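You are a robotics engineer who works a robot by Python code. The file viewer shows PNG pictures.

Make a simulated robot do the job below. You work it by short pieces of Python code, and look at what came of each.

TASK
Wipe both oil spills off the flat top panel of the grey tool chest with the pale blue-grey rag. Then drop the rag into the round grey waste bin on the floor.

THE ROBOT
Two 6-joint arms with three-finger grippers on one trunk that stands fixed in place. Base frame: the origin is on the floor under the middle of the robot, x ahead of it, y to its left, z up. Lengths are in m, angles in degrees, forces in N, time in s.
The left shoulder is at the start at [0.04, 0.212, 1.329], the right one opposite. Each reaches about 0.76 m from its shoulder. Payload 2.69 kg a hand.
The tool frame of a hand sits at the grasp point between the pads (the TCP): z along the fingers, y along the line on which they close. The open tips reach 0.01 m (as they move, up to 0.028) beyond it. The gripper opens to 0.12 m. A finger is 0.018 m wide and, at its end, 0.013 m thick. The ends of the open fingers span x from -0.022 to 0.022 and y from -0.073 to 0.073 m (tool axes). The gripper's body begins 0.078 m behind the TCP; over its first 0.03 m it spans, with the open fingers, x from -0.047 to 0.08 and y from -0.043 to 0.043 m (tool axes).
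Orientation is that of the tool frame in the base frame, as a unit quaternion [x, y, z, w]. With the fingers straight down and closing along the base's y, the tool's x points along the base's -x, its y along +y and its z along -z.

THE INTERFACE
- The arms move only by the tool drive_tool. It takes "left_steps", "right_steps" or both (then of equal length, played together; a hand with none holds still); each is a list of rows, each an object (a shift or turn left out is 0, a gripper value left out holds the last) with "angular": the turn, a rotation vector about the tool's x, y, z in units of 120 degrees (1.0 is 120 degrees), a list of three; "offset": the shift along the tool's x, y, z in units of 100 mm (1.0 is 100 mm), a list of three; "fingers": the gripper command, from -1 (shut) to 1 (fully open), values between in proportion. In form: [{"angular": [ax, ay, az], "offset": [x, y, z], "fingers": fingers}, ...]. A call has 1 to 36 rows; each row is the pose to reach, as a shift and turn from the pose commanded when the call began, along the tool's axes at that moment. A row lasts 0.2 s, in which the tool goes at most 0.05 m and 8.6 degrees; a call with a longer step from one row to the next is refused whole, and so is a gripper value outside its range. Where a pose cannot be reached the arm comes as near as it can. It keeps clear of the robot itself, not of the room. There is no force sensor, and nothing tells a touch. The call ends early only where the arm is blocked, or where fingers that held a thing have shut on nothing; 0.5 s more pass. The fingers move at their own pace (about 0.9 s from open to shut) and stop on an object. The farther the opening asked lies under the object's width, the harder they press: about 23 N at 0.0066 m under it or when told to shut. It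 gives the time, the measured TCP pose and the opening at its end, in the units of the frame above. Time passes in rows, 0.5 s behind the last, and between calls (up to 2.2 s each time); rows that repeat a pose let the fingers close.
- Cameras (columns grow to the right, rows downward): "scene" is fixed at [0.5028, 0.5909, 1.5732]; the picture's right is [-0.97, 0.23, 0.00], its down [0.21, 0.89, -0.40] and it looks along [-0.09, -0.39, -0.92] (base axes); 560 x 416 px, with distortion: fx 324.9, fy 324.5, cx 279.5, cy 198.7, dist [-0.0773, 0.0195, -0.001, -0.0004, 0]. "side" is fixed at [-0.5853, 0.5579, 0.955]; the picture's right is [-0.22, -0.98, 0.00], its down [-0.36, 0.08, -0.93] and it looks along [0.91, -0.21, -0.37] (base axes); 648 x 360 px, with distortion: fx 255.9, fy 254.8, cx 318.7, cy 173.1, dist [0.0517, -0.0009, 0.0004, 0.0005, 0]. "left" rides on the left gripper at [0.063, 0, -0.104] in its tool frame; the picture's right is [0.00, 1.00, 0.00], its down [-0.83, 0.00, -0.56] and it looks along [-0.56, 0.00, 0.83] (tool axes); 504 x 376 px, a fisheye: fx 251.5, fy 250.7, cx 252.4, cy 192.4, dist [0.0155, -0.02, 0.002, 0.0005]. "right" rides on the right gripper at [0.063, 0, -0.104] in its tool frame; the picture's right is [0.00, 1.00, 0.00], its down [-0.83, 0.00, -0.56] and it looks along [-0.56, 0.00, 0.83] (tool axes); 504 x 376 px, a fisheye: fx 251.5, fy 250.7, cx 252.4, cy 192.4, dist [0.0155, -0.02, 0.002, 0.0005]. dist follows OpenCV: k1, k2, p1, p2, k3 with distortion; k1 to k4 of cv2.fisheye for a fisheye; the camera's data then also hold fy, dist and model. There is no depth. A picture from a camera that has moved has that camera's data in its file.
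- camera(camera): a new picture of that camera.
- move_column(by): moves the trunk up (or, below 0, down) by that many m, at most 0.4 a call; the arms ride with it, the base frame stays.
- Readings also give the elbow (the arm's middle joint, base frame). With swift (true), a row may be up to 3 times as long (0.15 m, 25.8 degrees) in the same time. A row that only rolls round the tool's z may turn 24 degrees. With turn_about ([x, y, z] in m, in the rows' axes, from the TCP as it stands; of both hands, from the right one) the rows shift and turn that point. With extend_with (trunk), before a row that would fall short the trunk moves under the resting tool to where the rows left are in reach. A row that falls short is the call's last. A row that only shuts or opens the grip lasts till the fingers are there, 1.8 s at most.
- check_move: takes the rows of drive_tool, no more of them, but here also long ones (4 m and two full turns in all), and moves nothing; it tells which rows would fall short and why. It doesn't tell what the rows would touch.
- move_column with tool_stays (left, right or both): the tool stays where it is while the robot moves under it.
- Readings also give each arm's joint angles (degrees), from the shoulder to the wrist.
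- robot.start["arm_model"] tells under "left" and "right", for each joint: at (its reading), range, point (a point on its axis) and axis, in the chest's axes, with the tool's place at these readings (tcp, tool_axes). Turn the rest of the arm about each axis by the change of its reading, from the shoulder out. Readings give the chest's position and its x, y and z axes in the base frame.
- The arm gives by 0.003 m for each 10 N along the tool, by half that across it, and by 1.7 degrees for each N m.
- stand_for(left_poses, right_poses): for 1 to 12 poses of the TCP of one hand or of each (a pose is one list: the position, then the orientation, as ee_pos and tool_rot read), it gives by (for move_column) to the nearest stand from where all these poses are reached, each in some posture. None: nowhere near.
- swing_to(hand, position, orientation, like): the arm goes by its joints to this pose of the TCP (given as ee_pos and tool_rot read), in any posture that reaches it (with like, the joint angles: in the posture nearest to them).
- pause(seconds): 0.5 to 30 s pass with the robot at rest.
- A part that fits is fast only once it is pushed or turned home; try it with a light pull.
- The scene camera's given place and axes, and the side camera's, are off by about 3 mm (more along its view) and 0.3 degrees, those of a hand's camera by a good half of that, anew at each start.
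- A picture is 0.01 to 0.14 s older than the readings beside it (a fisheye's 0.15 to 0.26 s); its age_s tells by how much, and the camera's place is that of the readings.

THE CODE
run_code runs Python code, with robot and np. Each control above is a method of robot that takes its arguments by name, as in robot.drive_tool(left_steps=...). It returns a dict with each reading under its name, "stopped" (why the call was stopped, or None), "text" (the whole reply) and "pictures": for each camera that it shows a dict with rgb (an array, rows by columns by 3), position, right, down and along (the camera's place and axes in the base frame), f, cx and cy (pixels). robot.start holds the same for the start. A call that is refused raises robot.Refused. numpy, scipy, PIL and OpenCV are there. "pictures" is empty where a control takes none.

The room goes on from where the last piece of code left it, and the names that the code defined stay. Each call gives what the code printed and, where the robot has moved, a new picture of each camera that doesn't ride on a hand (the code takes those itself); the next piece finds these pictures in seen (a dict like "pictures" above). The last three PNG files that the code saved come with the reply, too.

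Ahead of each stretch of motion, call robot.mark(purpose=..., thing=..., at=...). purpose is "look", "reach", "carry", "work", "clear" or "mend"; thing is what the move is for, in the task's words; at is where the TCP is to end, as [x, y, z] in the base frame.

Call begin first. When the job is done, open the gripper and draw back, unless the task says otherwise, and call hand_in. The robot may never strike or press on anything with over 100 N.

Request:
begin()

```text
The code runs in /workdir/runs/start0.
time: 0.0
left_ee_pos: [0.3301, 0.4088, 1.046]
left_tool_rot: [0.001, 1.0, -0.001, 0.002]
left_opening: 0.1202
left_joint angles: [15.2, 55.5, 0.0, 109.6, 61.7, -115.2, 17.7]
left_elbow: [0.1095, 0.4514, 1.1775]
right_ee_pos: [0.4545, -0.2124, 0.9111]
right_tool_rot: [-0.001, 1.0, 0.0, 0.0]
right_opening: 0.1199
right_joint angles: [31.4, 0.0, 0.0, 74.3, 0.0, -105.7, 0.0]
right_elbow: [0.215, -0.212, 1.0943]
trunk travel left (down, up): [-0.455, 0.042]
chest position: [0.0008, -0.0001, 1.3277]
chest axes: [[1.0, 0.0, -0.0002], [0.0, 1.0, -0.0002], [0.0002, 0.0002, 1.0]]
at 0 s; pictures: scene, side
```

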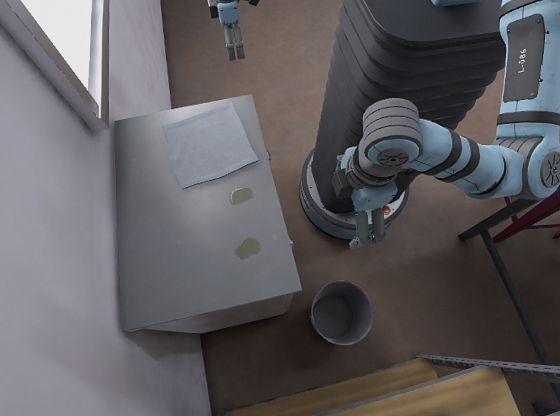

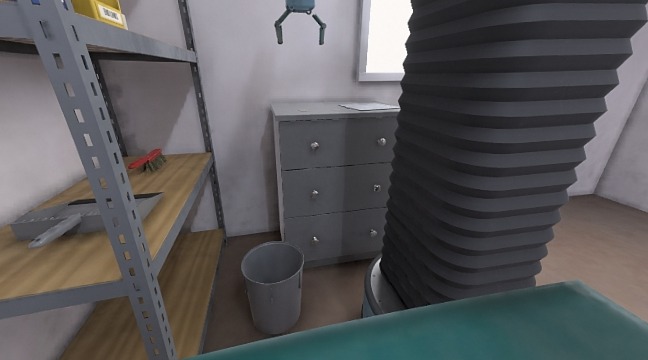

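```python
import cv2, pickle
from PIL import Image
print(robot.start.keys())
print(robot.start['arm_model'])
P={}
for c in ['scene','side','left','right']:
    r=robot.camera(camera=c)
    P[c]=r['pictures'][c]
    print({k:v for k,v in P[c].items() if k!='rgb'})
def save(im,name,s=2,box=None):
    if box: im=im[box[1]:box[3],box[0]:box[2]]
    Image.fromarray(cv2.resize(im,None,fx=s,fy=s,interpolation=cv2.INTER_CUBIC)).save(name)
save(P['scene']['rgb'],'a.png',4,(90,70,390,370))
save(P['left']['rgb'],'b.png',2)
save(P['right']['rgb'],'c.png',2)
```

```text
dict_keys(['stopped', 'text', 'time', 'left_ee_pos', 'left_tool_rot', 'left_opening', 'left_joint angles', 'left_elbow', 'right_ee_pos', 'right_tool_rot', 'right_opening', 'right_joint angles', 'right_elbow', 'trunk travel left (down, up)', 'chest position', 'chest axes', 'pictures', 'arm_model'])
{'left': {'at': [15.17, 55.45, 0.0, 109.59, 61.72, -115.17, 17.74], 'range': [[-66.0, 170.0], [-23.0, 147.0], [0.0, 0.0], [2.0, 144.0], [-164.0, 164.0], [-115.0, 115.0], [-172.0, 172.0]], 'point': [[0.0398, 0.1472, 0.0001], [0.0398, 0.2118, 0.0001], [0.0528, 0.2843, -0.048], [0.11, 0.4533, -0.153], [0.1886, 0.4537, -0.132], [0.3282, 0.4089, -0.0621], [0.3285, 0.4088, -0.1171]], 'axis': [[0.0, -1.0, -0.0002], [0.9651, 0.0, 0.2618], [0.0, 0.0, 0.0], [0.2156, -0.5669, -0.795], [-0.8595, 0.2762, -0.43], [-0.3059, -0.9521, 0.0], [-0.0051, 0.0016, 1.0]], 'slides': [False, False, False, False, False, False, False], 'tcp': [0.3293, 0.4085, -0.2825], 'tool_axes': [[-1.0, 0.0012, -0.0051], [0.0012, 1.0, -0.0016], [0.0051, -0.0016, -1.0]]}, 'right': {'at': [31.4, 0.0, 0.0, 74.29, 0.0, -105.69, 0.01], 'range': [[-66.0, 170.0], [-23.0, 147.0], [0.0, 0.0], [2.0, 144.0], [-164.0, 164.0], [-115.0, 115.0], [-172.0, 172.0]], 'point': [[0.0398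, -0.1476, 0.0001], [0.0398, -0.2123, 0.0001], [0.0856, -0.2123, -0.075], [0.2162, -0.2123, -0.2357], [0.2973, -0.2123, -0.2417], [0.4537, -0.2123, -0.1977], [0.4537, -0.2123, -0.2527]], 'axis': [[0.0, -1.0, -0.0002], [-0.8535, 0.0001, -0.5211], [0.0, 0.0, 0.0], [0.0, -1.0, -0.0001], [0.9627, -0.0001, 0.2705], [0.0, -1.0, -0.0001], [0.0002, 0.0001, -1.0]], 'slides': [False, False, False, False, False, False, False], 'tcp': [0.4537, -0.2122, -0.4181], 'tool_axes': [[-1.0, 0.0002, -0.0002], [0.0002, 1.0, 0.0001], [0.0002, 0.0001, -1.0]]}}
{'position': array([0.5028, 0.5909, 1.5732]), 'right': array([-0.9739,  0.227 ,  0.    ]), 'down': array([ 0.2078,  0.8917, -0.402 ]), 'along': array([-0.0912, -0.3915, -0.9156]), 'f': 324.9, 'cx': 279.5, 'cy': 198.7, 'fy': 324.5, 'dist': array([-0.0773,  0.0195, -0.001 , -0.0004,  0.    ]), 'model': 'radial', 'age_s': 0.132}
{'position': array([-0.5853,  0.5579,  0.955 ]), 'right': array([-0.2218, -0.9751,  0.    ]), 'down': array([-0.3585,  0.0815, -0.93  ]), 'along': array([ 0.9068, -0.2062, -0.3676]), 'f': 255.9, 'cx': 318.7, 'cy': 173.1, 'fy': 254.8, 'dist': array([ 0.0517, -0.0009,  0.0004,  0.0005,  0.    ]), 'model': 'radial', 'age_s': 0.105}
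{'position': array([0.2661, 0.4091, 1.1494]), 'right': array([6.3e-03, 1.0e+00, 2.0e-04]), 'down': array([ 0.829 , -0.0053,  0.5592]), 'along': array([ 0.5593, -0.0033, -0.829 ]), 'f': 251.5, 'cx': 252.4, 'cy': 192.4, 'fy': 250.7, 'dist': array([ 0.0155, -0.02  ,  0.002 ,  0.0005]), 'model': 'fisheye', 'age_s': 0.233}
{'position': array([ 0.3919, -0.2115,  1.0137]), 'right': array([-6.1e-03,  1.0e+00,  7.0e-04]), 'down': array([0.8318, 0.0046, 0.5551]), 'along': array([ 0.5551,  0.004 , -0.8318]), 'f': 251.5, 'cx': 252.4, 'cy': 192.4, 'fy': 250.7, 'dist': array([ 0.0155, -0.02  ,  0.002 ,  0.0005]), 'model': 'fisheye', 'age_s': 0.224}
at 0 s; pictures: a.png, b.png, c.png
```

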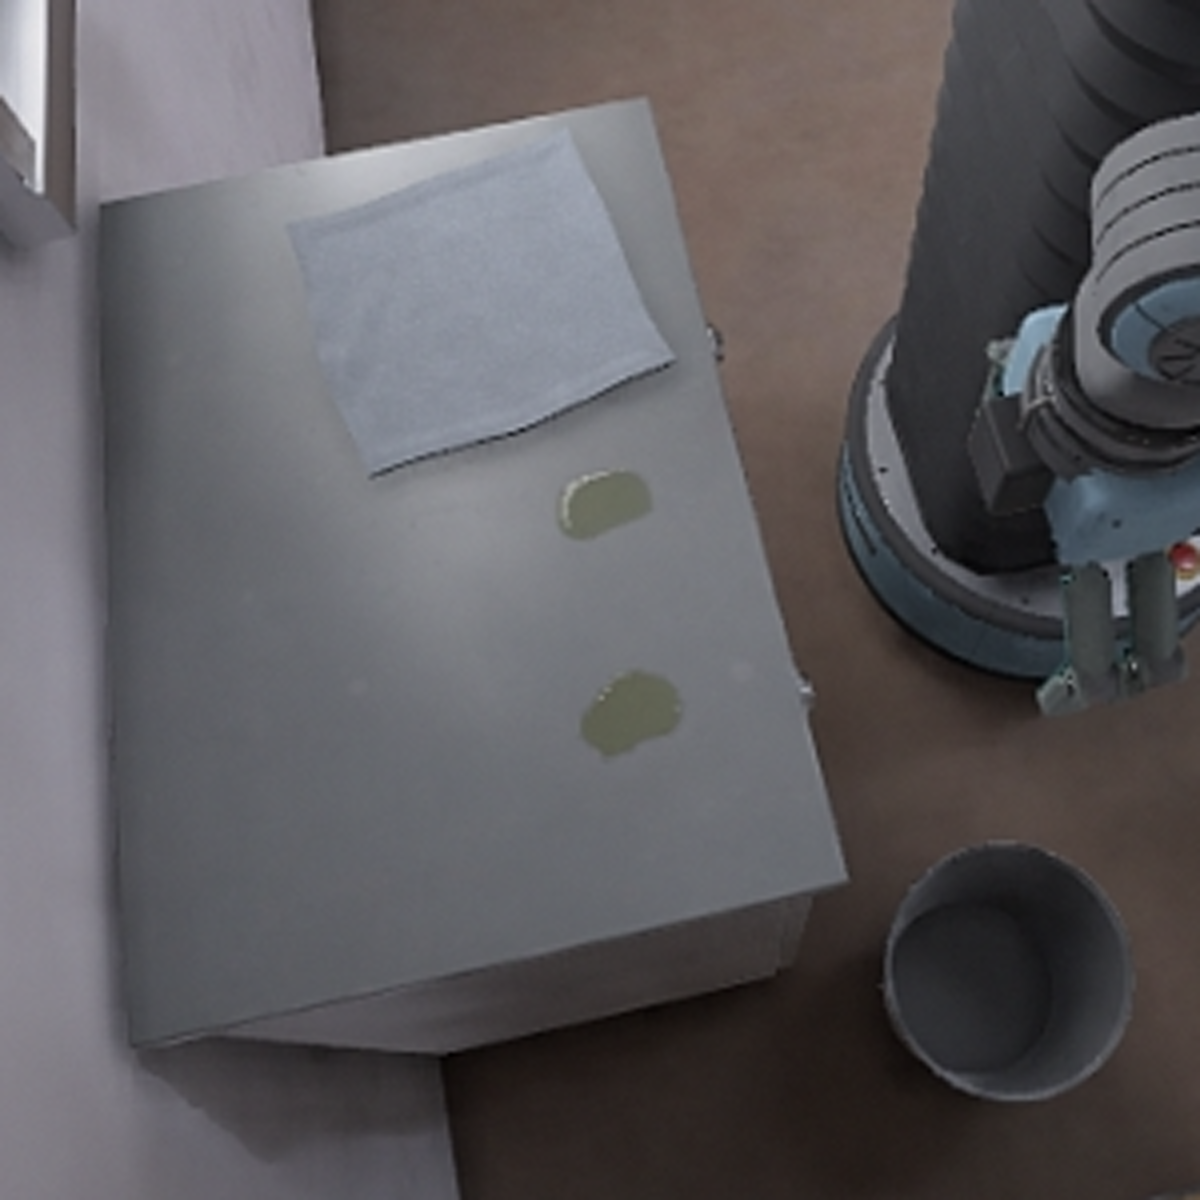

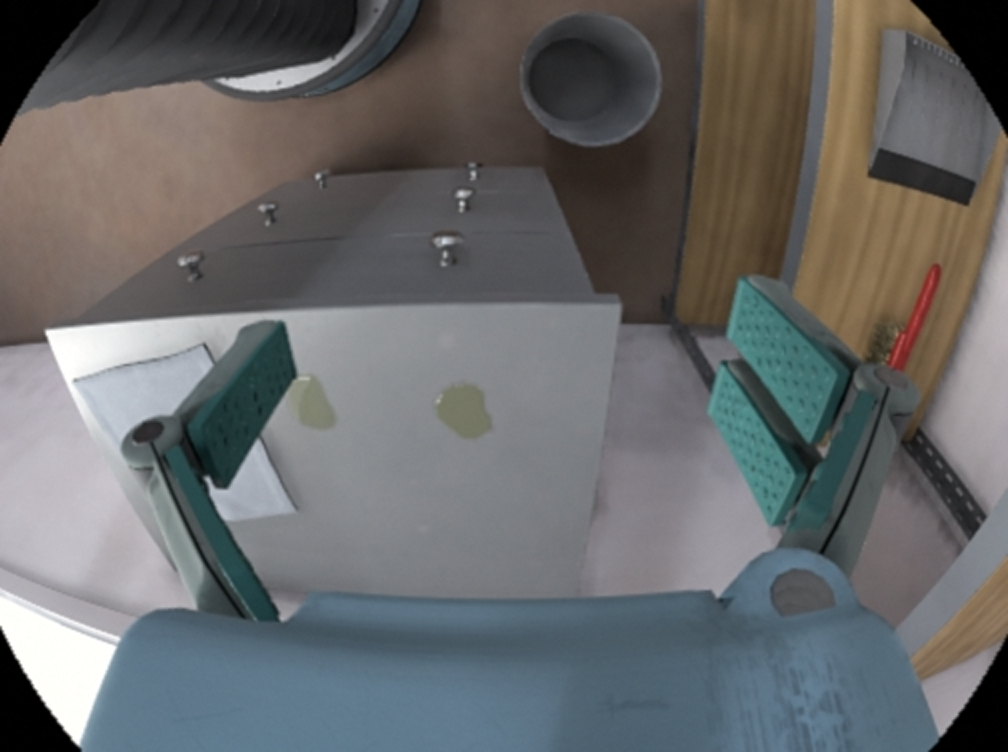

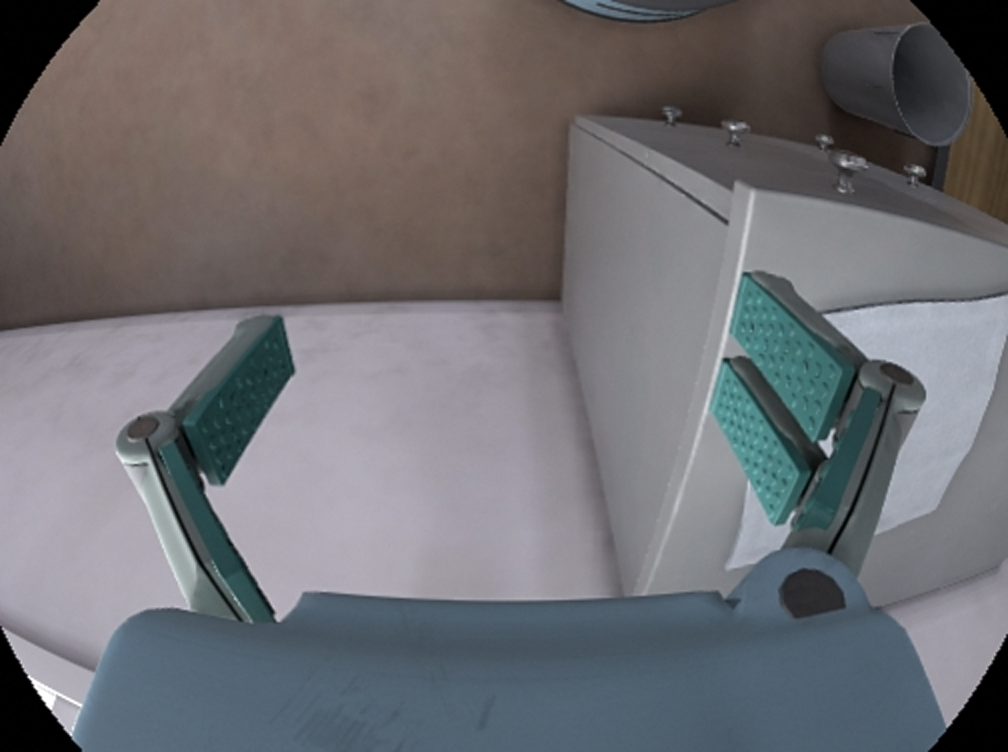

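```python
from scipy.spatial.transform import Rotation as Rot
def ray(p,u,v):
    K=np.array([[p['f'],0,p['cx']],[0,p['fy'],p['cy']],[0,0,1.]])
    pt=np.array([[[u,v]]],float)
    if p['model']=='fisheye': x,y=cv2.fisheye.undistortPoints(pt,K,np.array(p['dist'],float))[0,0]
    else: x,y=cv2.undistortPoints(pt,K,np.array(p['dist'],float))[0,0]
    d=x*np.array(p['right'])+y*np.array(p['down'])+np.array(p['along'])
    return np.array(p['position']),d/np.linalg.norm(d)
def proj(p,X):
    X=np.atleast_2d(X)-p['position']
    c=np.c_[X@p['right'],X@p['down'],X@p['along']]
    K=np.array([[p['f'],0,p['cx']],[0,p['fy'],p['cy']],[0,0,1.]])
    if p['model']=='fisheye': o=cv2.fisheye.projectPoints(c[None],np.zeros(3),np.zeros(3),K,np.array(p['dist'],float))[0]
    else: o=cv2.projectPoints(c,np.zeros(3),np.zeros(3),K,np.array(p['dist'],float))[0]
    return o.reshape(-1,2)
def tri(rs):
    A=np.zeros((3,3));b=np.zeros(3)
    for o,d in rs:
        M=np.eye(3)-np.outer(d,d);A+=M;b+=M@o
    X=np.linalg.solve(A,b)
    return X,[round(float(np.linalg.norm(np.cross(X-o,d))),4) for o,d in rs]
def onz(r,z):
    o,d=r; return o+d*(z-o[2])/d[2]
def Z(u,v,s,ox=0,oy=0): return ((u+.5)/s-.5+ox,(v+.5)/s-.5+oy)
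S=lambda u,v: ray(P['scene'],*Z(u,v,4,90,70))
L=lambda u,v: ray(P['left'],*Z(u,v,2))
R=lambda u,v: ray(P['right'],*Z(u,v,2))
np.set_printoptions(precision=4,suppress=True)
print('NL',tri([S(847,880),L(620,304)]))
print('NR',tri([S(647,97),L(46,331),R(752,188)]))
print('rag near-left',tri([S(675,360),L(205,345)]))
print('rag near-right',tri([S(567,127),L(75,380)]))
print('rag far-left',tri([S(372,475),L(297,511)]))
print('rag far-right',tri([S(289,224),R(727,570)]))
print('sp1',tri([S(605,504),L(313,402)]))
print('sp2',tri([S(632,713),L(464,410)]))
save(P['side']['rgb'],'a.png',5,(220,80,420,345))
save(P['left']['rgb'],'b.png',4,(10,130,330,320))
save(P['right']['rgb'],'c.png',4,(270,0,504,310))
```

```text
NL (array([0.4282, 0.4974, 0.7966]), [0.0004, 0.0004])
NR (array([ 0.429 , -0.0986,  0.7967]), [0.0036, 0.0032, 0.0022])
rag near-left (array([0.4564, 0.1356, 0.8001]), [0.0025, 0.0025])
rag near-right (array([ 0.4963, -0.0881,  0.792 ]), [0.004, 0.004])
rag far-left (array([0.6693, 0.1743, 0.8004]), [0.0011, 0.0011])
rag far-right (array([ 0.7047, -0.0386,  0.8058]), [0.0021, 0.0021])
sp1 (array([0.5222, 0.2298, 0.7963]), [0.0024, 0.0024])
sp2 (array([0.5314, 0.3703, 0.7955]), [0.0009, 0.0009])
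at 0 s; pictures: a.png, b.png, c.png
```

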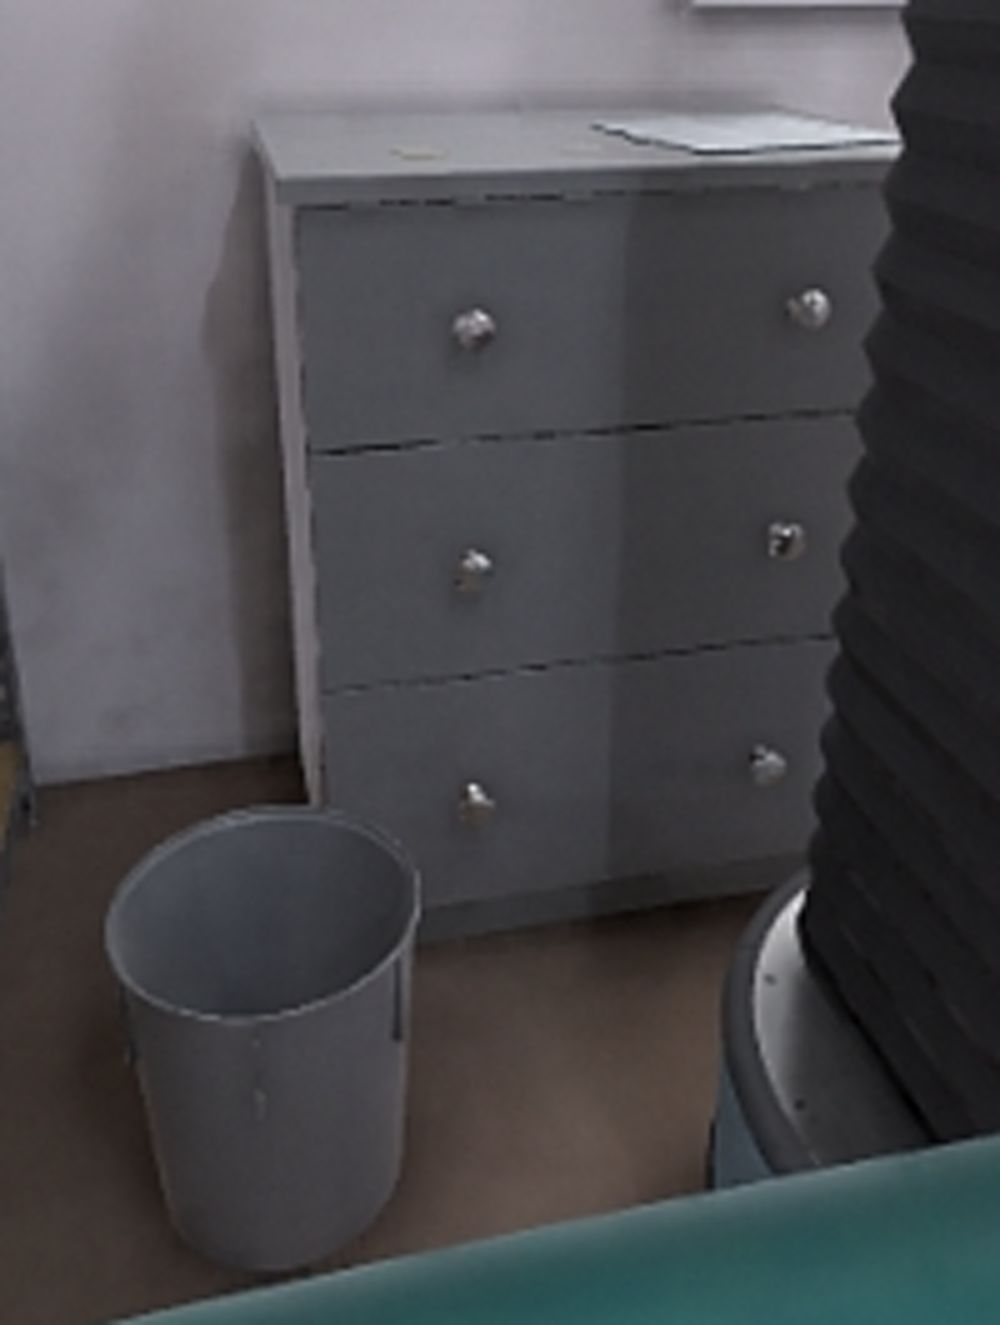

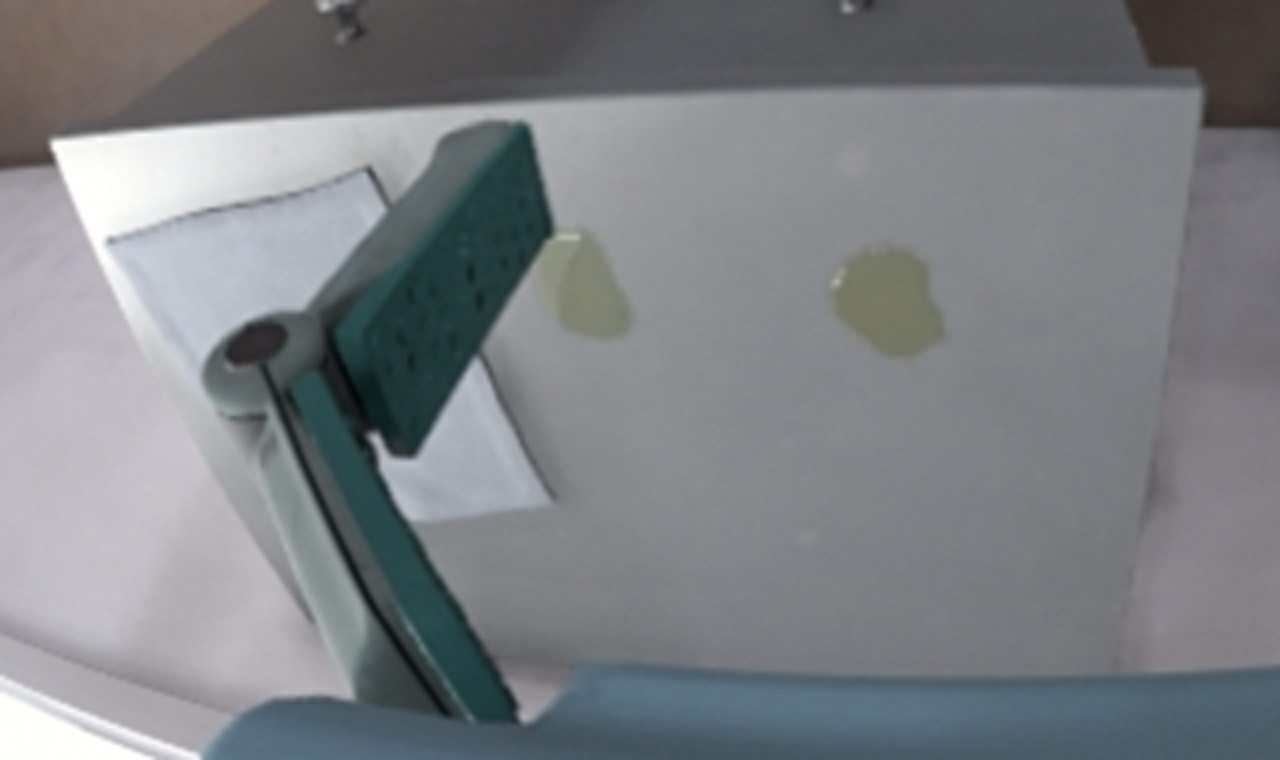

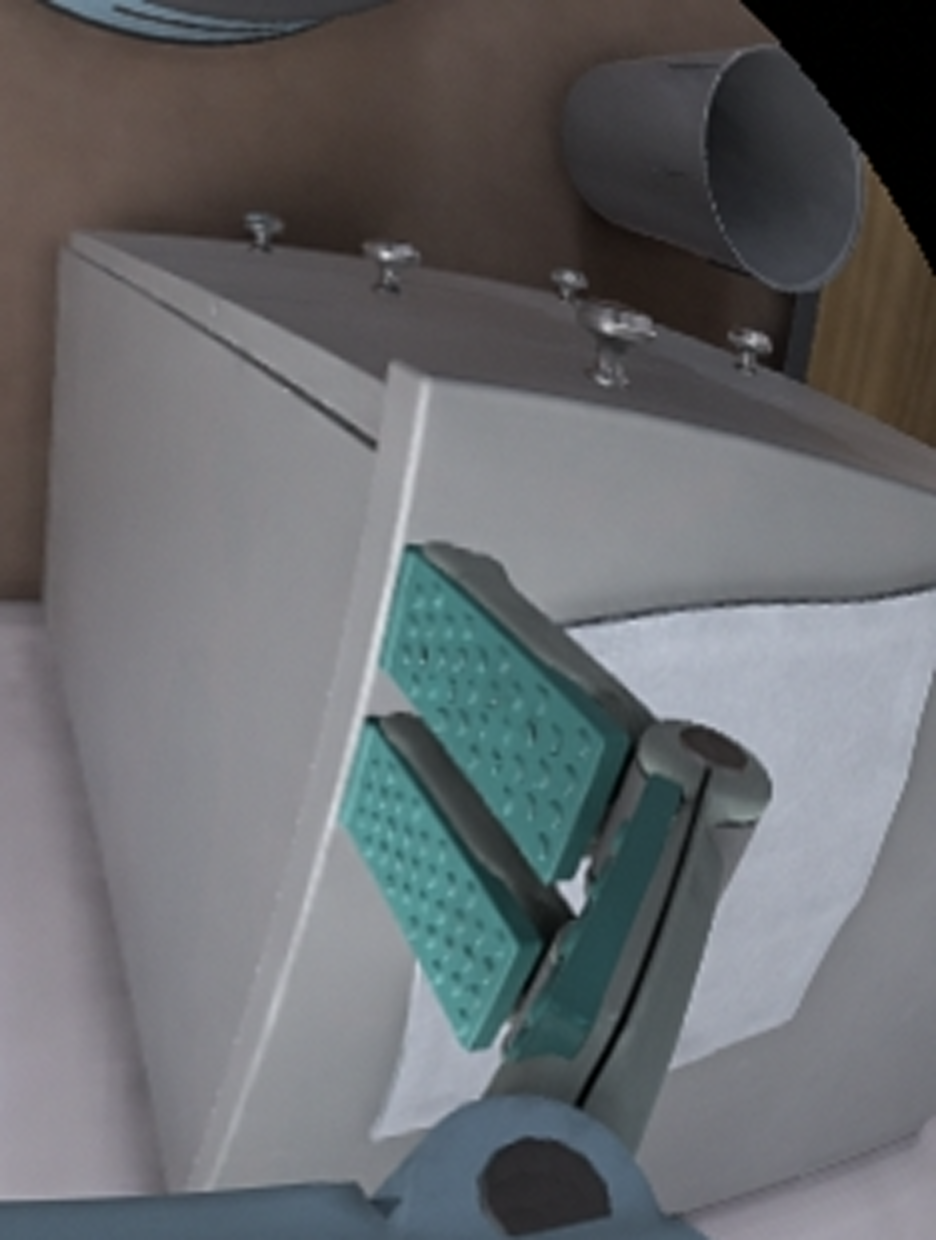

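```python
from scipy.optimize import least_squares
D=lambda u,v: ray(P['side'],*Z(u,v,5,220,80))
print('NL3',tri([S(847,880),L(620,304),D(277,181)]))
print('FL',tri([S(131,1045),D(252,120)]))
rim=[S(884,975),S(1010,842),S(1134,975),S(1015,1100),S(918,880),S(1100,885),S(1100,1062),S(925,1065),
     L(521,78),L(590,13),L(661,80),L(594,146),D(107,935),D(240,1019),D(419,890),D(290,808),D(160,852),D(370,975)]
def res(p): return [np.linalg.norm(onz(r,p[2])[:2]-p[:2])-p[3] for r in rim]
s=least_squares(res,[0.23,0.52,0.3,0.11]);print('bin',s.x,s.fun)
ZT=0.7965
def ortho(p,z=ZT,x0=0.40,x1=0.86,y0=-0.14,y1=0.54,res=0.0006):
    xs=np.arange(x1,x0,-res);ys=np.arange(y1,y0,-res)
    Y,X=np.meshgrid(ys,xs)
    uv=proj(p,np.c_[X.ravel(),Y.ravel(),np.full(X.size,z)]).astype(np.float32).reshape(*X.shape,2)
    im=cv2.remap(p['rgb'],uv[...,0],uv[...,1],cv2.INTER_CUBIC)
    for x in np.arange(np.ceil(x0/.05)*.05,x1,.05):
        r=int((x1-x)/res);cv2.line(im,(0,r),(12,r),(255,0,0),1);cv2.putText(im,'%.2f'%x,(14,r+4),0,.4,(255,255,0),1)
    for y in np.arange(np.ceil(y0/.05)*.05,y1,.05):
        c=int((y1-y)/res);cv2.line(im,(c,0),(c,12),(255,0,0),1);cv2.putText(im,'%.2f'%y,(c-14,24),0,.4,(255,255,0),1)
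        for x in np.arange(np.ceil(x0/.05)*.05,x1,.05): cv2.circle(im,(c,int((x1-x)/res)),1,(255,0,0),-1)
    return im
save(ortho(P['scene']),'a.png',1);save(ortho(P['left']),'b.png',1)
AM=robot.start['arm_model']['left']
def fk(q,ch=1.3277):
    Rm=np.eye(3);t=np.zeros(3);el=None
    for i in range(7):
        a=np.array(AM['axis'][i]);p=np.array(AM['point'][i])
        if i==3: el=Rm@p+t
        if np.linalg.norm(a)<.5: continue
        Ri=Rot.from_rotvec(a/np.linalg.norm(a)*np.radians(q[i]-AM['at'][i])).as_matrix()
        t=t+Rm@(p-Ri@p);Rm=Rm@Ri
    o=np.array([0.0008,0,ch])
    return Rm@np.array(AM['tcp'])+t+o,Rm@np.array(AM['tool_axes']).T,el+o
idx=[0,1,3,4,5,6]
def ik(p,Rm,ch,q0=(50,0,0,50,0,-100,0)):
    lo=np.array(AM['range'])[idx,0];hi=np.array(AM['range'])[idx,1]
    def full(x): q=np.zeros(7);q[idx]=x;return q
    def f(x):
        a,b,_=fk(full(x),ch);return np.r_[a-p,0.2*Rot.from_matrix(b@Rm.T).as_rotvec()]
    s=least_squares(f,np.clip(np.array(q0,float)[idx],lo+.1,hi-.1),bounds=(lo,hi))
    return full(s.x).round(1),round(float(np.linalg.norm(s.fun)),4),fk(full(s.x),ch)[2]
R0=np.diag([-1.,1,-1])
def ori(yaw=0,tilt=0): return Rot.from_euler('z',yaw,degrees=True).as_matrix()@Rot.from_euler('y',-tilt,degrees=True).as_matrix()@R0
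for d in [.15,.2,.25]:
    for p in [(0.535,0.06,.826),(0.55,0.05,.826),(0.55,0.23,.826),(0.555,0.39,.826),(0.5,0.40,.826)]:
        for t in [0,5]:
            print(d,p,t,ik(np.array(p),ori(0,t),1.3277-d))
# finger tips in the tool frame
TC=dict(P['left']);TC.update(position=np.array([0.063,0,-0.104]),right=np.array([0,1.,0]),down=np.array([-0.8307,0,-0.5567]),along=np.array([-0.5567,0,0.8307]))
def ony(r,y): o,d=r;return o+d*(y-o[1])/d[1]
for uv,y in [((284,321),-.06),((297,375),-.06),((224,486),-.06),((744,278),.06),((727,332),.06),((722,362),.06),((708,412),.06)]:
    print(ony(ray(TC,*Z(*uv,2)),y))
```

```text
NL3 (array([0.4282, 0.4982, 0.7973]), [0.0012, 0.0008, 0.0018])
FL (array([0.8472, 0.498 , 0.7972]), [0.0001, 0.0001])
bin [0.2469 0.5513 0.267  0.1193] [ 0.0015  0.0029  0.0019 -0.0012  0.0005  0.0048 -0.0016  0.0018 -0.0031
 -0.0029  0.0019  0.0012  0.0011 -0.0007 -0.0013 -0.0011 -0.0034 -0.0023]
0.15 (0.535, 0.06, 0.826) 0 (array([ 65.7, -16.7,   0. ,  20.1,  -6.8, -86.7,  15.7]), 0.0, array([0.3078, 0.1274, 1.0875]))
0.15 (0.535, 0.06, 0.826) 5 (array([ 54.4, -18.1,   0. ,  42.7, -11.7, -93.4,  13.3]), 0.0, array([0.2832, 0.1206, 1.0381]))
0.15 (0.55, 0.05, 0.826) 0 (array([ 69.6, -17.2,   0. ,  12. ,  -5.9, -80.3,  16.9]), 0.0106, array([0.3129, 0.1254, 1.1064]))
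0.15 (0.55, 0.05, 0.826) 5 (array([ 64.5, -18. ,   0. ,  22.1,  -9.1, -82.9,  16.7]), 0.0, array([0.3042, 0.1215, 1.0826]))
0.15 (0.55, 0.23, 0.826) 0 (array([ 60.9,   2. ,   0. ,  32.6,   1. , -93.5,  -1.7]), 0.0, array([0.31  , 0.2223, 1.0594]))
0.15 (0.55, 0.23, 0.826) 5 (array([ 53.1,   2.2,   0. ,  48.7,   1.5, -96.8,  -1.5]), 0.0, array([0.2914, 0.2232, 1.0239]))
0.15 (0.555, 0.39, 0.826) 0 (array([ 69.6,  18.6,   0. ,  12. ,   6.4, -79.1, -18.3]), 0.0172, array([0.3106, 0.3054, 1.1068]))
0.15 (0.555, 0.39, 0.826) 5 (array([ 69.2,  19.2,   0. ,  12. ,   8.4, -76.5, -19.3]), 0.0054, array([0.3091, 0.3084, 1.1053]))
0.15 (0.5, 0.4, 0.826) 0 (array([ 52.4,  22.9,   0. ,  44.7,  13.9, -99.1, -16.3]), 0.0, array([0.2714, 0.3262, 1.0352]))
0.15 (0.5, 0.4, 0.826) 5 (array([ 46.1,  24.7,   0. ,  55.8,  18.6, -99.2, -13.8]), 0.0, array([0.2517, 0.3344, 1.0132]))
0.2 (0.535, 0.06, 0.826) 0 (array([  63.8,  -17.6,    0. ,   35.8,   -7.8, -100.6,   14.4]), 0.0, array([0.3036, 0.1234, 1.0294]))
0.2 (0.535, 0.06, 0.826) 5 (array([  56.5,  -19. ,    0. ,   50.3,  -12. , -103.1,   12.3]), 0.0, array([0.287 , 0.1166, 0.9977]))
0.2 (0.55, 0.05, 0.826) 0 (array([ 75.2, -17.5,   0. ,  12. ,  -4.4, -87.1,  17.1]), 0.0039, array([0.318 , 0.1237, 1.0832]))
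0.2 (0.55, 0.05, 0.826) 5 (array([ 63.1, -18.8,   0. ,  36.7,  -9.9, -96.1,  15.1]), 0.0, array([0.3006, 0.1172, 1.0271]))
0.2 (0.55, 0.23, 0.826) 0 (array([  61.8,    2.1,    0. ,   42.6,    1.1, -104.4,   -1.6]), 0.0, array([0.3119, 0.2228, 1.0138]))
0.2 (0.55, 0.23, 0.826) 5 (array([  55.6,    2.3,    0. ,   55.4,    1.5, -106.1,   -1.4]), 0.0, array([0.298 , 0.2237, 0.9854]))
0.2 (0.555, 0.39, 0.826) 0 (array([ 75.1,  19. ,   0. ,  12. ,   4.8, -85.7, -18.5]), 0.0105, array([0.3156, 0.3071, 1.0835]))
0.2 (0.555, 0.39, 0.826) 5 (array([ 69.8,  19.9,   0. ,  22.6,   8.3, -88.7, -18.3]), 0.0, array([0.3089, 0.3114, 1.0586]))
0.2 (0.5, 0.4, 0.826) 0 (array([  54.7,   24. ,    0. ,   51.9,   14.4, -108.5,  -15.3]), 0.0, array([0.2752, 0.3312, 0.9959]))
0.2 (0.5, 0.4, 0.826) 5 (array([  49.2,   25.9,    0. ,   61.8,   19.2, -108.1,  -12.5]), 0.0, array([0.2584, 0.34  , 0.9767]))
0.25 (0.535, 0.06, 0.826) 0 (array([  67.1,  -18. ,    0. ,   41. ,   -7.3, -108.9,   14.3]), 0.0, array([0.3083, 0.1214, 0.9949]))
0.25 (0.535, 0.06, 0.826) 5 (array([  60.7,  -19.4,    0. ,   53.9,  -11.6, -110.8,   12.1]), 0.0, array([0.2952, 0.1143, 0.9666]))
0.25 (0.55, 0.05, 0.826) 0 (array([ 80.8, -17.7,   0. ,  12. ,  -2.8, -93.2,  17.3]), 0.0003, array([0.3208, 0.1229, 1.0605]))
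0.25 (0.55, 0.05, 0.826) 5 (array([  66.5,  -19.3,    0. ,   41.7,   -9.4, -104.4,   14.7]), 0.0, array([0.3054, 0.115 , 0.9928]))
0.25 (0.55, 0.23, 0.826) 0 (array([  65.5,    2.2,    0. ,   46.8,    1. , -112.3,   -1.6]), 0.0, array([0.3186, 0.223 , 0.9814]))
0.25 (0.55, 0.23, 0.826) 5 (array([  60. ,    2.4,    0. ,   58.7,    1.5, -113.7,   -1.3]), 0.0, array([0.308 , 0.2239, 0.9552]))
0.25 (0.555, 0.39, 0.826) 0 (array([ 80.7,  19.2,   0. ,  12. ,   3. , -91.8, -18.8]), 0.007, array([0.3183, 0.308 , 1.0606]))
0.25 (0.555, 0.39, 0.826) 5 (array([ 71.2,  20.4,   0. ,  31.5,   8.2, -99. , -17.5]), 0.0, array([0.3096, 0.314 , 1.0156]))
0.25 (0.5, 0.4, 0.826) 0 (array([  60.2,   24.5,    0. ,   53. ,   13.3, -115. ,  -15.9]), 0.0036, array([0.2858, 0.3333, 0.9691]))
0.25 (0.5, 0.4, 0.826) 5 (array([  54.3,   26.6,    0. ,   63.9,   19. , -115. ,  -12.5]), 0.0026, array([0.2696, 0.3432, 0.9476]))
[ 0.0068 -0.06    0.0113]
[-0.0107 -0.06    0.0113]
[-0.0076 -0.06   -0.0373]
[0.0214 0.06   0.0067]
[0.0043 0.06   0.0096]
[-0.0044  0.06    0.0082]
[-0.022   0.06    0.0086]
at 0 s; pictures: a.png, b.png
```

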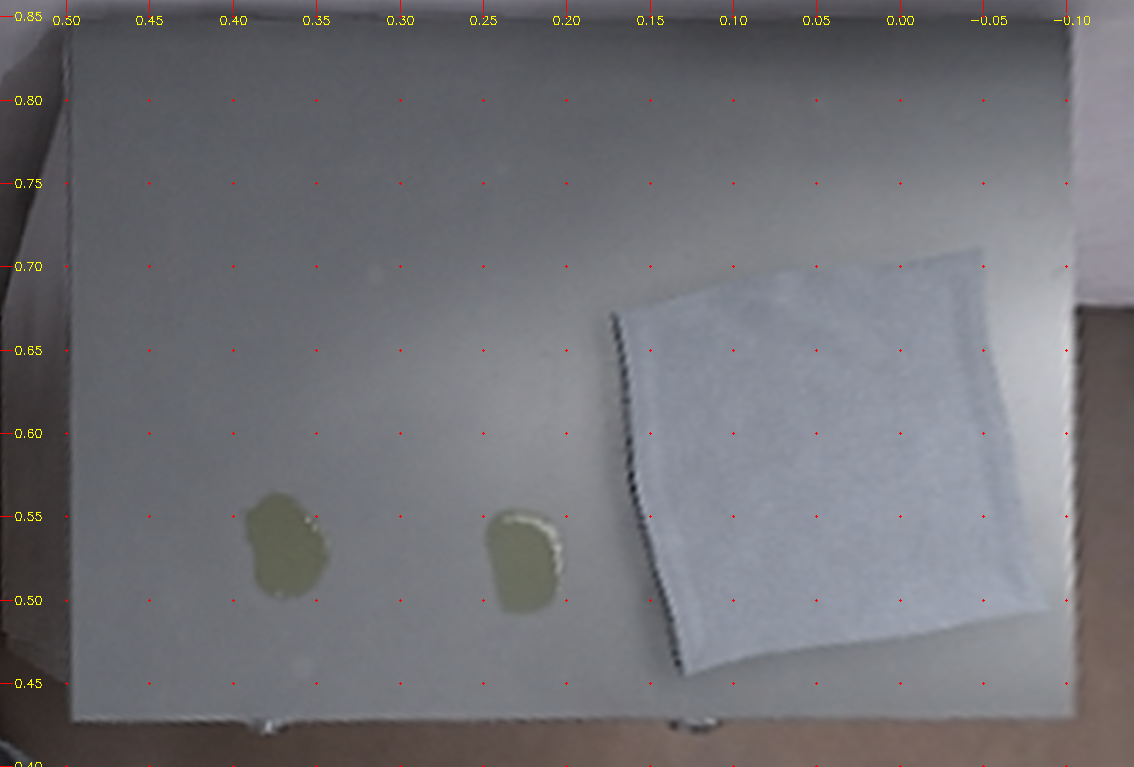

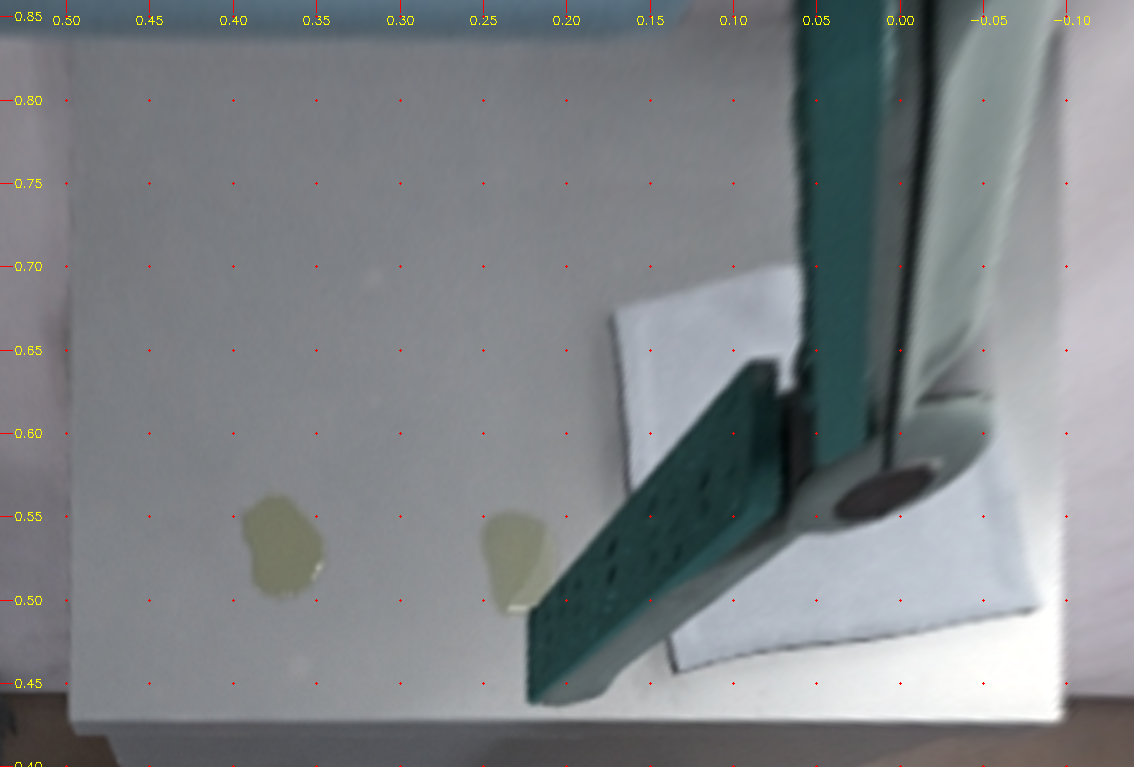

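```python
ZT=0.797
cmd={'p':np.array(robot.start['left_ee_pos']),'R':Rot.from_quat(robot.start['left_tool_rot']).as_matrix()}
def rows(poses):
    out=[]
    for p,Rm,g in poses:
        r={'offset':(cmd['R'].T@(np.array(p)-cmd['p'])/0.1).tolist(),'angular':(np.degrees(Rot.from_matrix(cmd['R'].T@Rm).as_rotvec())/120).tolist()}
        if g is not None: r['fingers']=float(np.clip(g/0.06-1,-1,1))
        out.append(r)
    return out
def go(poses,**k):
    r=robot.drive_tool(left_steps=rows(poses),**k)
    print(r['text'])
    if r['stopped'] is None: cmd['p']=np.array(poses[-1][0],float);cmd['R']=poses[-1][1]
    else: print('STOPPED',r['stopped']);cmd['p']=np.array(r['left_ee_pos']);cmd['R']=Rot.from_quat(r['left_tool_rot']).as_matrix()
    print('err mm',(np.array(r['left_ee_pos'])-poses[-1][0])*1000,'deg',np.degrees(Rot.from_matrix(Rot.from_quat(r['left_tool_rot']).as_matrix()@poses[-1][1].T).as_rotvec()))
    return r
def bez(pts,t):
    pts=[np.array(p,float) for p in pts]
    while len(pts)>1: pts=[a*(1-t)+b*t for a,b in zip(pts,pts[1:])]
    return pts[0]
def path(ctrl,R1,n,g=None):
    dv=Rot.from_matrix(cmd['R'].T@R1).as_rotvec();out=[]
    for i in range(1,n+1):
        t=i/n;t=0.5*t+0.5*(3*t*t-2*t**3)
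        out.append((bez([cmd['p']]+list(ctrl),t),cmd['R']@Rot.from_rotvec(dv*t).as_matrix(),g))
    return out
pp=path([(0.52,0.40,1.02),(0.555,0.22,1.04),(0.538,0.06,1.075)],ori(10,0),16,0.075)
for p,Rm,g in pp: print(p,ik(p,Rm,1.3277))
print(robot.check_move(left_steps=rows(pp))['text'])
```

```text
[0.3505 0.4071 1.0433] (array([  17.9,   52.4,    0. ,  106.1,   58.4, -115. ,   14.7]), 0.0077, array([0.122 , 0.444 , 1.1661]))
[0.3747 0.4031 1.0404] (array([  21.5,   47.9,    0. ,  101.6,   53.3, -115. ,   11.1]), 0.0154, array([0.1385, 0.4293, 1.1552]))
[0.401  0.3956 1.0377] (array([  26.1,   42.3,    0. ,   96.1,   46.7, -115. ,    7.1]), 0.022, array([0.1608, 0.4091, 1.1453]))
[0.4275 0.3838 1.0356] (array([  31.8,   35.6,    0. ,   88.9,   38.1, -115. ,    2.6]), 0.0258, array([0.1899, 0.3824, 1.1399]))
[0.4528 0.3674 1.0344] (array([  39.4,   27.8,    0. ,   78.7,   27.1, -115. ,   -2.1]), 0.0249, array([0.2267, 0.3484, 1.145 ]))
[0.4758 0.3462 1.0342] (array([  46.9,   20.7,    0. ,   68.6,   17.1, -115. ,   -4.3]), 0.0187, array([0.2597, 0.3156, 1.1608]))
[0.4955 0.3205 1.0353] (array([  51.1,   15.5,    0. ,   63.6,   11.3, -115. ,   -3.1]), 0.0112, array([0.2778, 0.29  , 1.1719]))
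[0.5116 0.2911 1.0376] (array([  53.6,   10.7,    0. ,   61.2,    7.2, -115. ,   -0.7]), 0.0049, array([0.2888, 0.2666, 1.1791]))
[0.524  0.2589 1.041 ] (array([  55.4,    6.2,    0. ,   59.6,    4. , -115. ,    2.3]), 0.0001, array([0.2962, 0.2435, 1.1851]))
[0.5327 0.2252 1.0454] (array([  57.6,    1.7,    0. ,   56.3,    1.1, -113.8,    5.5]), 0.0, array([0.3029, 0.2207, 1.1943]))
[0.5382 0.1913 1.0504] (array([  59.6,   -2.6,    0. ,   53.2,   -1.4, -112.8,    8.9]), 0.0, array([0.3072, 0.1988, 1.2036]))
[0.5411 0.1584 1.0558] (array([  61.5,   -6.6,    0. ,   50.2,   -3.3, -111.8,   12.5]), 0.0, array([0.3097, 0.1784, 1.213 ]))
[0.5418 0.1278 1.0613] (array([  63.3,  -10.2,    0. ,   47.2,   -4.8, -110.7,   16. ]), 0.0, array([0.3108, 0.1601, 1.2227]))
[0.5411 0.1006 1.0665] (array([  65. ,  -13.3,    0. ,   44.1,   -5.9, -109.6,   19.2]), 0.0, array([0.3109, 0.1445, 1.2325]))
[0.5397 0.0778 1.0712] (array([  66.7,  -15.8,    0. ,   41.1,   -6.5, -108.5,   22.2]), 0.0, array([0.3106, 0.1319, 1.2418]))
[0.538 0.06  1.075] (array([  68.3,  -17.8,    0. ,   38.3,   -6.8, -107.4,   24.5]), 0.0, array([0.3102, 0.1225, 1.2502]))
left hand would fall short: row 1, 2, 3, 4, 5, 6, 7, 8, 9, 10, 11, 12, 13, 14, 15, 16 (row 1: joint 5 at its end (1 is at the shoulder); short by 0.018 m and 0.0 degrees; another posture of the arm reaches the last pose; with extend_with the robot looks for a place from which the rows are in reach)
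at 0 s; pictures: scene, side
```

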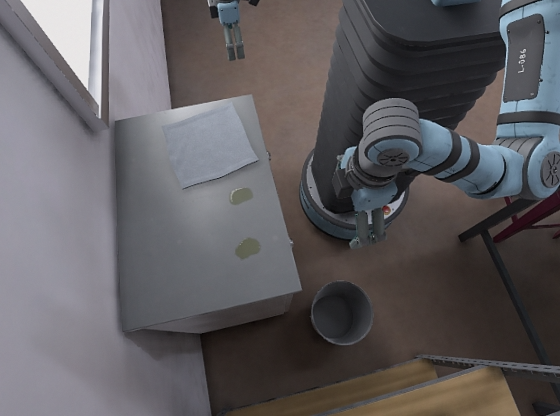

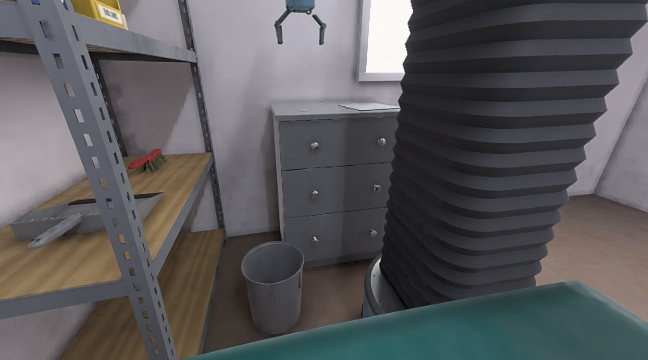

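```python
pp=path([(0.47,0.42,0.95),(0.555,0.24,0.99),(0.538,0.06,1.07)],ori(10,0),16,0.075)
for p,Rm,g in pp: print(p,ik(p,Rm,1.3277))
print(robot.check_move(left_steps=rows(pp))['text'])
```

```text
[0.3453 0.4093 1.0359] (array([  17. ,   52. ,    0. ,  105.9,   57.5, -115. ,   14.3]), 0.0039, array([0.1197, 0.4429, 1.1634]))
[0.3642 0.4077 1.0246] (array([  19.7,   47.3,    0. ,  101.2,   51.6, -115. ,   10.2]), 0.0074, array([0.1336, 0.4272, 1.1499]))
[0.3855 0.4028 1.0134] (array([  23.4,   41.7,    0. ,   95.6,   44.5, -115. ,    5.9]), 0.0096, array([0.1529, 0.4067, 1.1378]))
[0.4082 0.3936 1.0035] (array([  28. ,   35.4,    0. ,   89.1,   36.3, -115. ,    1.8]), 0.0095, array([0.1773, 0.3818, 1.1301]))
[0.4312 0.3793 0.9959] (array([  33.2,   29.1,    0. ,   82.2,   27.8, -115. ,   -1.3]), 0.0064, array([0.2042, 0.3544, 1.1288]))
[0.4536 0.3598 0.9912] (array([  37.9,   23.3,    0. ,   76.4,   20.4, -115. ,   -2.4]), 0.001, array([0.228 , 0.3277, 1.1325]))
[0.4744 0.3352 0.9899] (array([  41.7,   18.2,    0. ,   71.3,   14.8, -113.7,   -2.1]), 0.0, array([0.2466, 0.3033, 1.1384]))
[0.4929 0.3061 0.992 ] (array([  45.3,   13.2,    0. ,   66.7,   10.1, -112.3,   -0.6]), 0.0, array([0.2628, 0.2789, 1.1466]))
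[0.5085 0.2736 0.9973] (array([  48.6,    8.3,    0. ,   62.5,    6. , -111.2,    1.6]), 0.0, array([0.2764, 0.2543, 1.1566]))
[0.521  0.2388 1.0053] (array([  51.7,    3.5,    0. ,   58.7,    2.4, -110.4,    4.6]), 0.0, array([0.2874, 0.2299, 1.1682]))
[0.5302 0.2031 1.0155] (array([  54.7,   -1.1,    0. ,   55.1,   -0.6, -109.7,    7.9]), 0.0, array([0.2958, 0.2063, 1.181 ]))
[0.5361 0.1681 1.027 ] (array([  57.6,   -5.4,    0. ,   51.6,   -3. , -109.2,   11.5]), 0.0, array([0.3018, 0.1842, 1.1948]))
[0.5393 0.135  1.039 ] (array([  60.4,   -9.3,    0. ,   48. ,   -4.8, -108.7,   15.2]), 0.0, array([0.3058, 0.1644, 1.2091]))
[0.5402 0.1052 1.0507] (array([  63.1,  -12.7,    0. ,   44.5,   -6. , -108.1,   18.7]), 0.0, array([0.3082, 0.1472, 1.2232]))
[0.5395 0.0799 1.0613] (array([  65.6,  -15.6,    0. ,   41. ,   -6.6, -107.4,   21.9]), 0.0, array([0.3093, 0.1332, 1.2366]))
[0.538 0.06  1.07 ] (array([  67.8,  -17.7,    0. ,   38. ,   -6.9, -106.7,   24.5]), 0.0, array([0.3097, 0.1226, 1.2482]))
left hand would fall short: row 1, 2, 3, 4, 5, 6, 7, 8, 9, 10, 11, 12, 13, 14, 15, 16 (row 1: joint 5 at its end (1 is at the shoulder); short by 0.01 m and 0.0 degrees; another posture of the arm reaches the last pose; with extend_with the robot looks for a place from which the rows are in reach)
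at 0 s; pictures: scene, side
```

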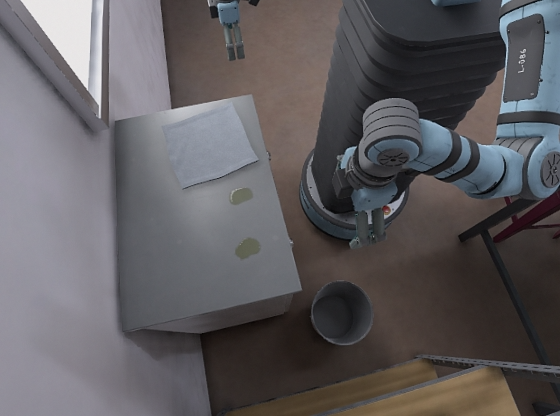

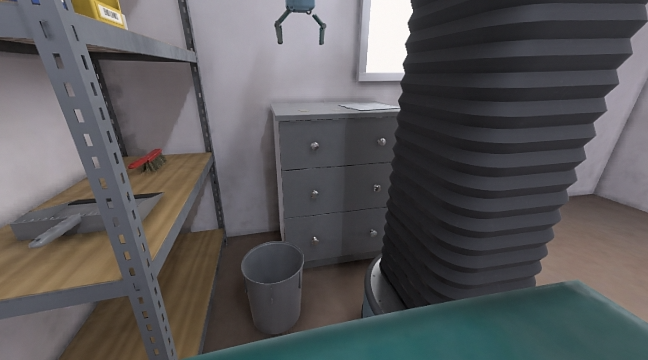

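```python
qa=np.array(AM['at']);tgt=np.array([0.538,0.06,1.07]);qb=ik(tgt,ori(10,0),1.3277)[0]
pp=[];n=15
for i in range(1,n+1):
    t=i/n;t=0.5*t+0.5*(3*t*t-2*t**3)
    q=qa+(qb-qa)*t;q[5]=qa[5]+(qb[5]-qa[5])*t**0.6
    p,Rm,_=fk(q);pp.append((p,Rm,0.075));print(p,Rm[:,2])
pp[-1]=(tgt,ori(10,0),0.075)
print(robot.check_move(left_steps=rows(pp))['text'])
```

```text
[0.3484 0.4054 1.0406] [ 0.0455 -0.0254 -0.9987]
[0.3686 0.4011 1.0348] [ 0.0796 -0.0499 -0.9956]
[0.3911 0.3938 1.0279] [ 0.1092 -0.076  -0.9911]
[0.4151 0.3824 1.0206] [ 0.1311 -0.1028 -0.986 ]
[0.4396 0.3656 1.0135] [ 0.1427 -0.1291 -0.9813]
[0.4637 0.3426 1.0078] [ 0.1427 -0.1535 -0.9778]
[0.4862 0.3136 1.0045] [ 0.1313 -0.1733 -0.9761]
[0.5059 0.2795 1.0045] [ 0.1106 -0.1855 -0.9764]
[0.5218 0.2421 1.0083] [ 0.084  -0.187  -0.9788]
[0.5332 0.2036 1.0156] [ 0.0558 -0.1759 -0.9828]
[0.5401 0.1662 1.0256] [ 0.0305 -0.152  -0.9879]
[0.5429 0.132  1.0373] [ 0.0115 -0.1176 -0.993 ]
[0.5427 0.1024 1.0493] [ 0.0007 -0.077  -0.997 ]
[0.5406 0.0784 1.0604] [-0.0026 -0.0356 -0.9994]
[0.5379 0.0605 1.0696] [-0.0007  0.0007 -1.    ]
every row is in reach
at 0 s; pictures: scene, side
```

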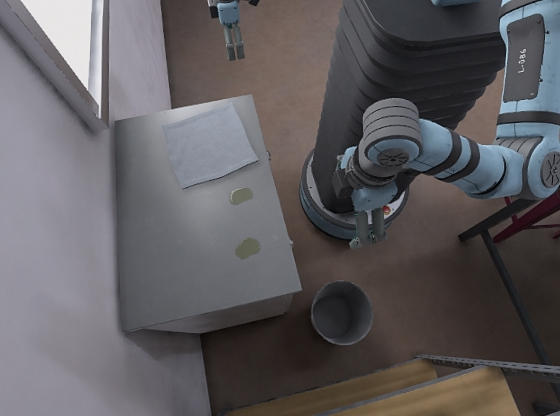

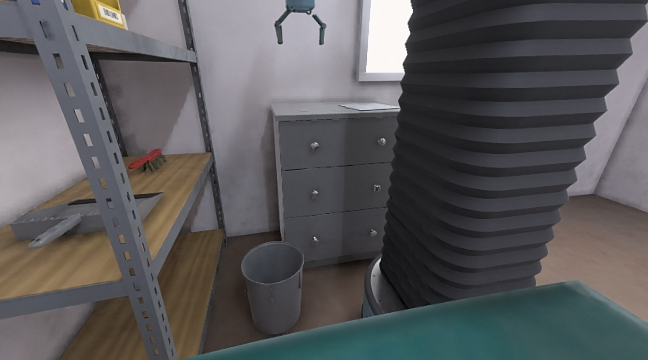

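```python
robot.mark(purpose='reach',thing='pale blue-grey rag',at=[0.538,0.06,1.07])
r=go(pp)
H1=robot.camera(camera='left')['pictures']['left']
save(H1['rgb'],'a.png',2);save(ortho(H1,ZT),'b.png',1)
```

```text
time: 3.6
left_ee_pos: [0.5387, 0.0596, 1.0689]
left_tool_rot: [-0.089, 0.996, 0.001, 0.003]
left_opening: 0.075
left_joint angles: [67.7, -17.9, 0.0, 38.0, -7.2, -106.3, 24.8]
left_elbow: [0.3125, 0.1236, 1.2493]
right_ee_pos: [0.4547, -0.2125, 0.9109]
right_tool_rot: [-0.001, 1.0, 0.0, 0.0]
right_opening: 0.1199
right_joint angles: [31.4, 0.0, 0.0, 74.2, 0.0, -105.6, 0.0]
right_elbow: [0.2178, -0.2122, 1.0923]
left joints allow a turn about the tool's z of: [190.0, -140.0]
trunk travel left (down, up): [-0.455, 0.042]
chest position: [0.0009, -0.0004, 1.3277]
chest axes: [[1.0, 0.0, -0.0002], [0.0, 1.0, 0.0001], [0.0002, -0.0001, 1.0]]
err mm [ 0.7 -0.4 -1.1] deg [ 0.1441 -0.3325  0.2125]
at 4 s; pictures: scene, side, a.png, b.png
```

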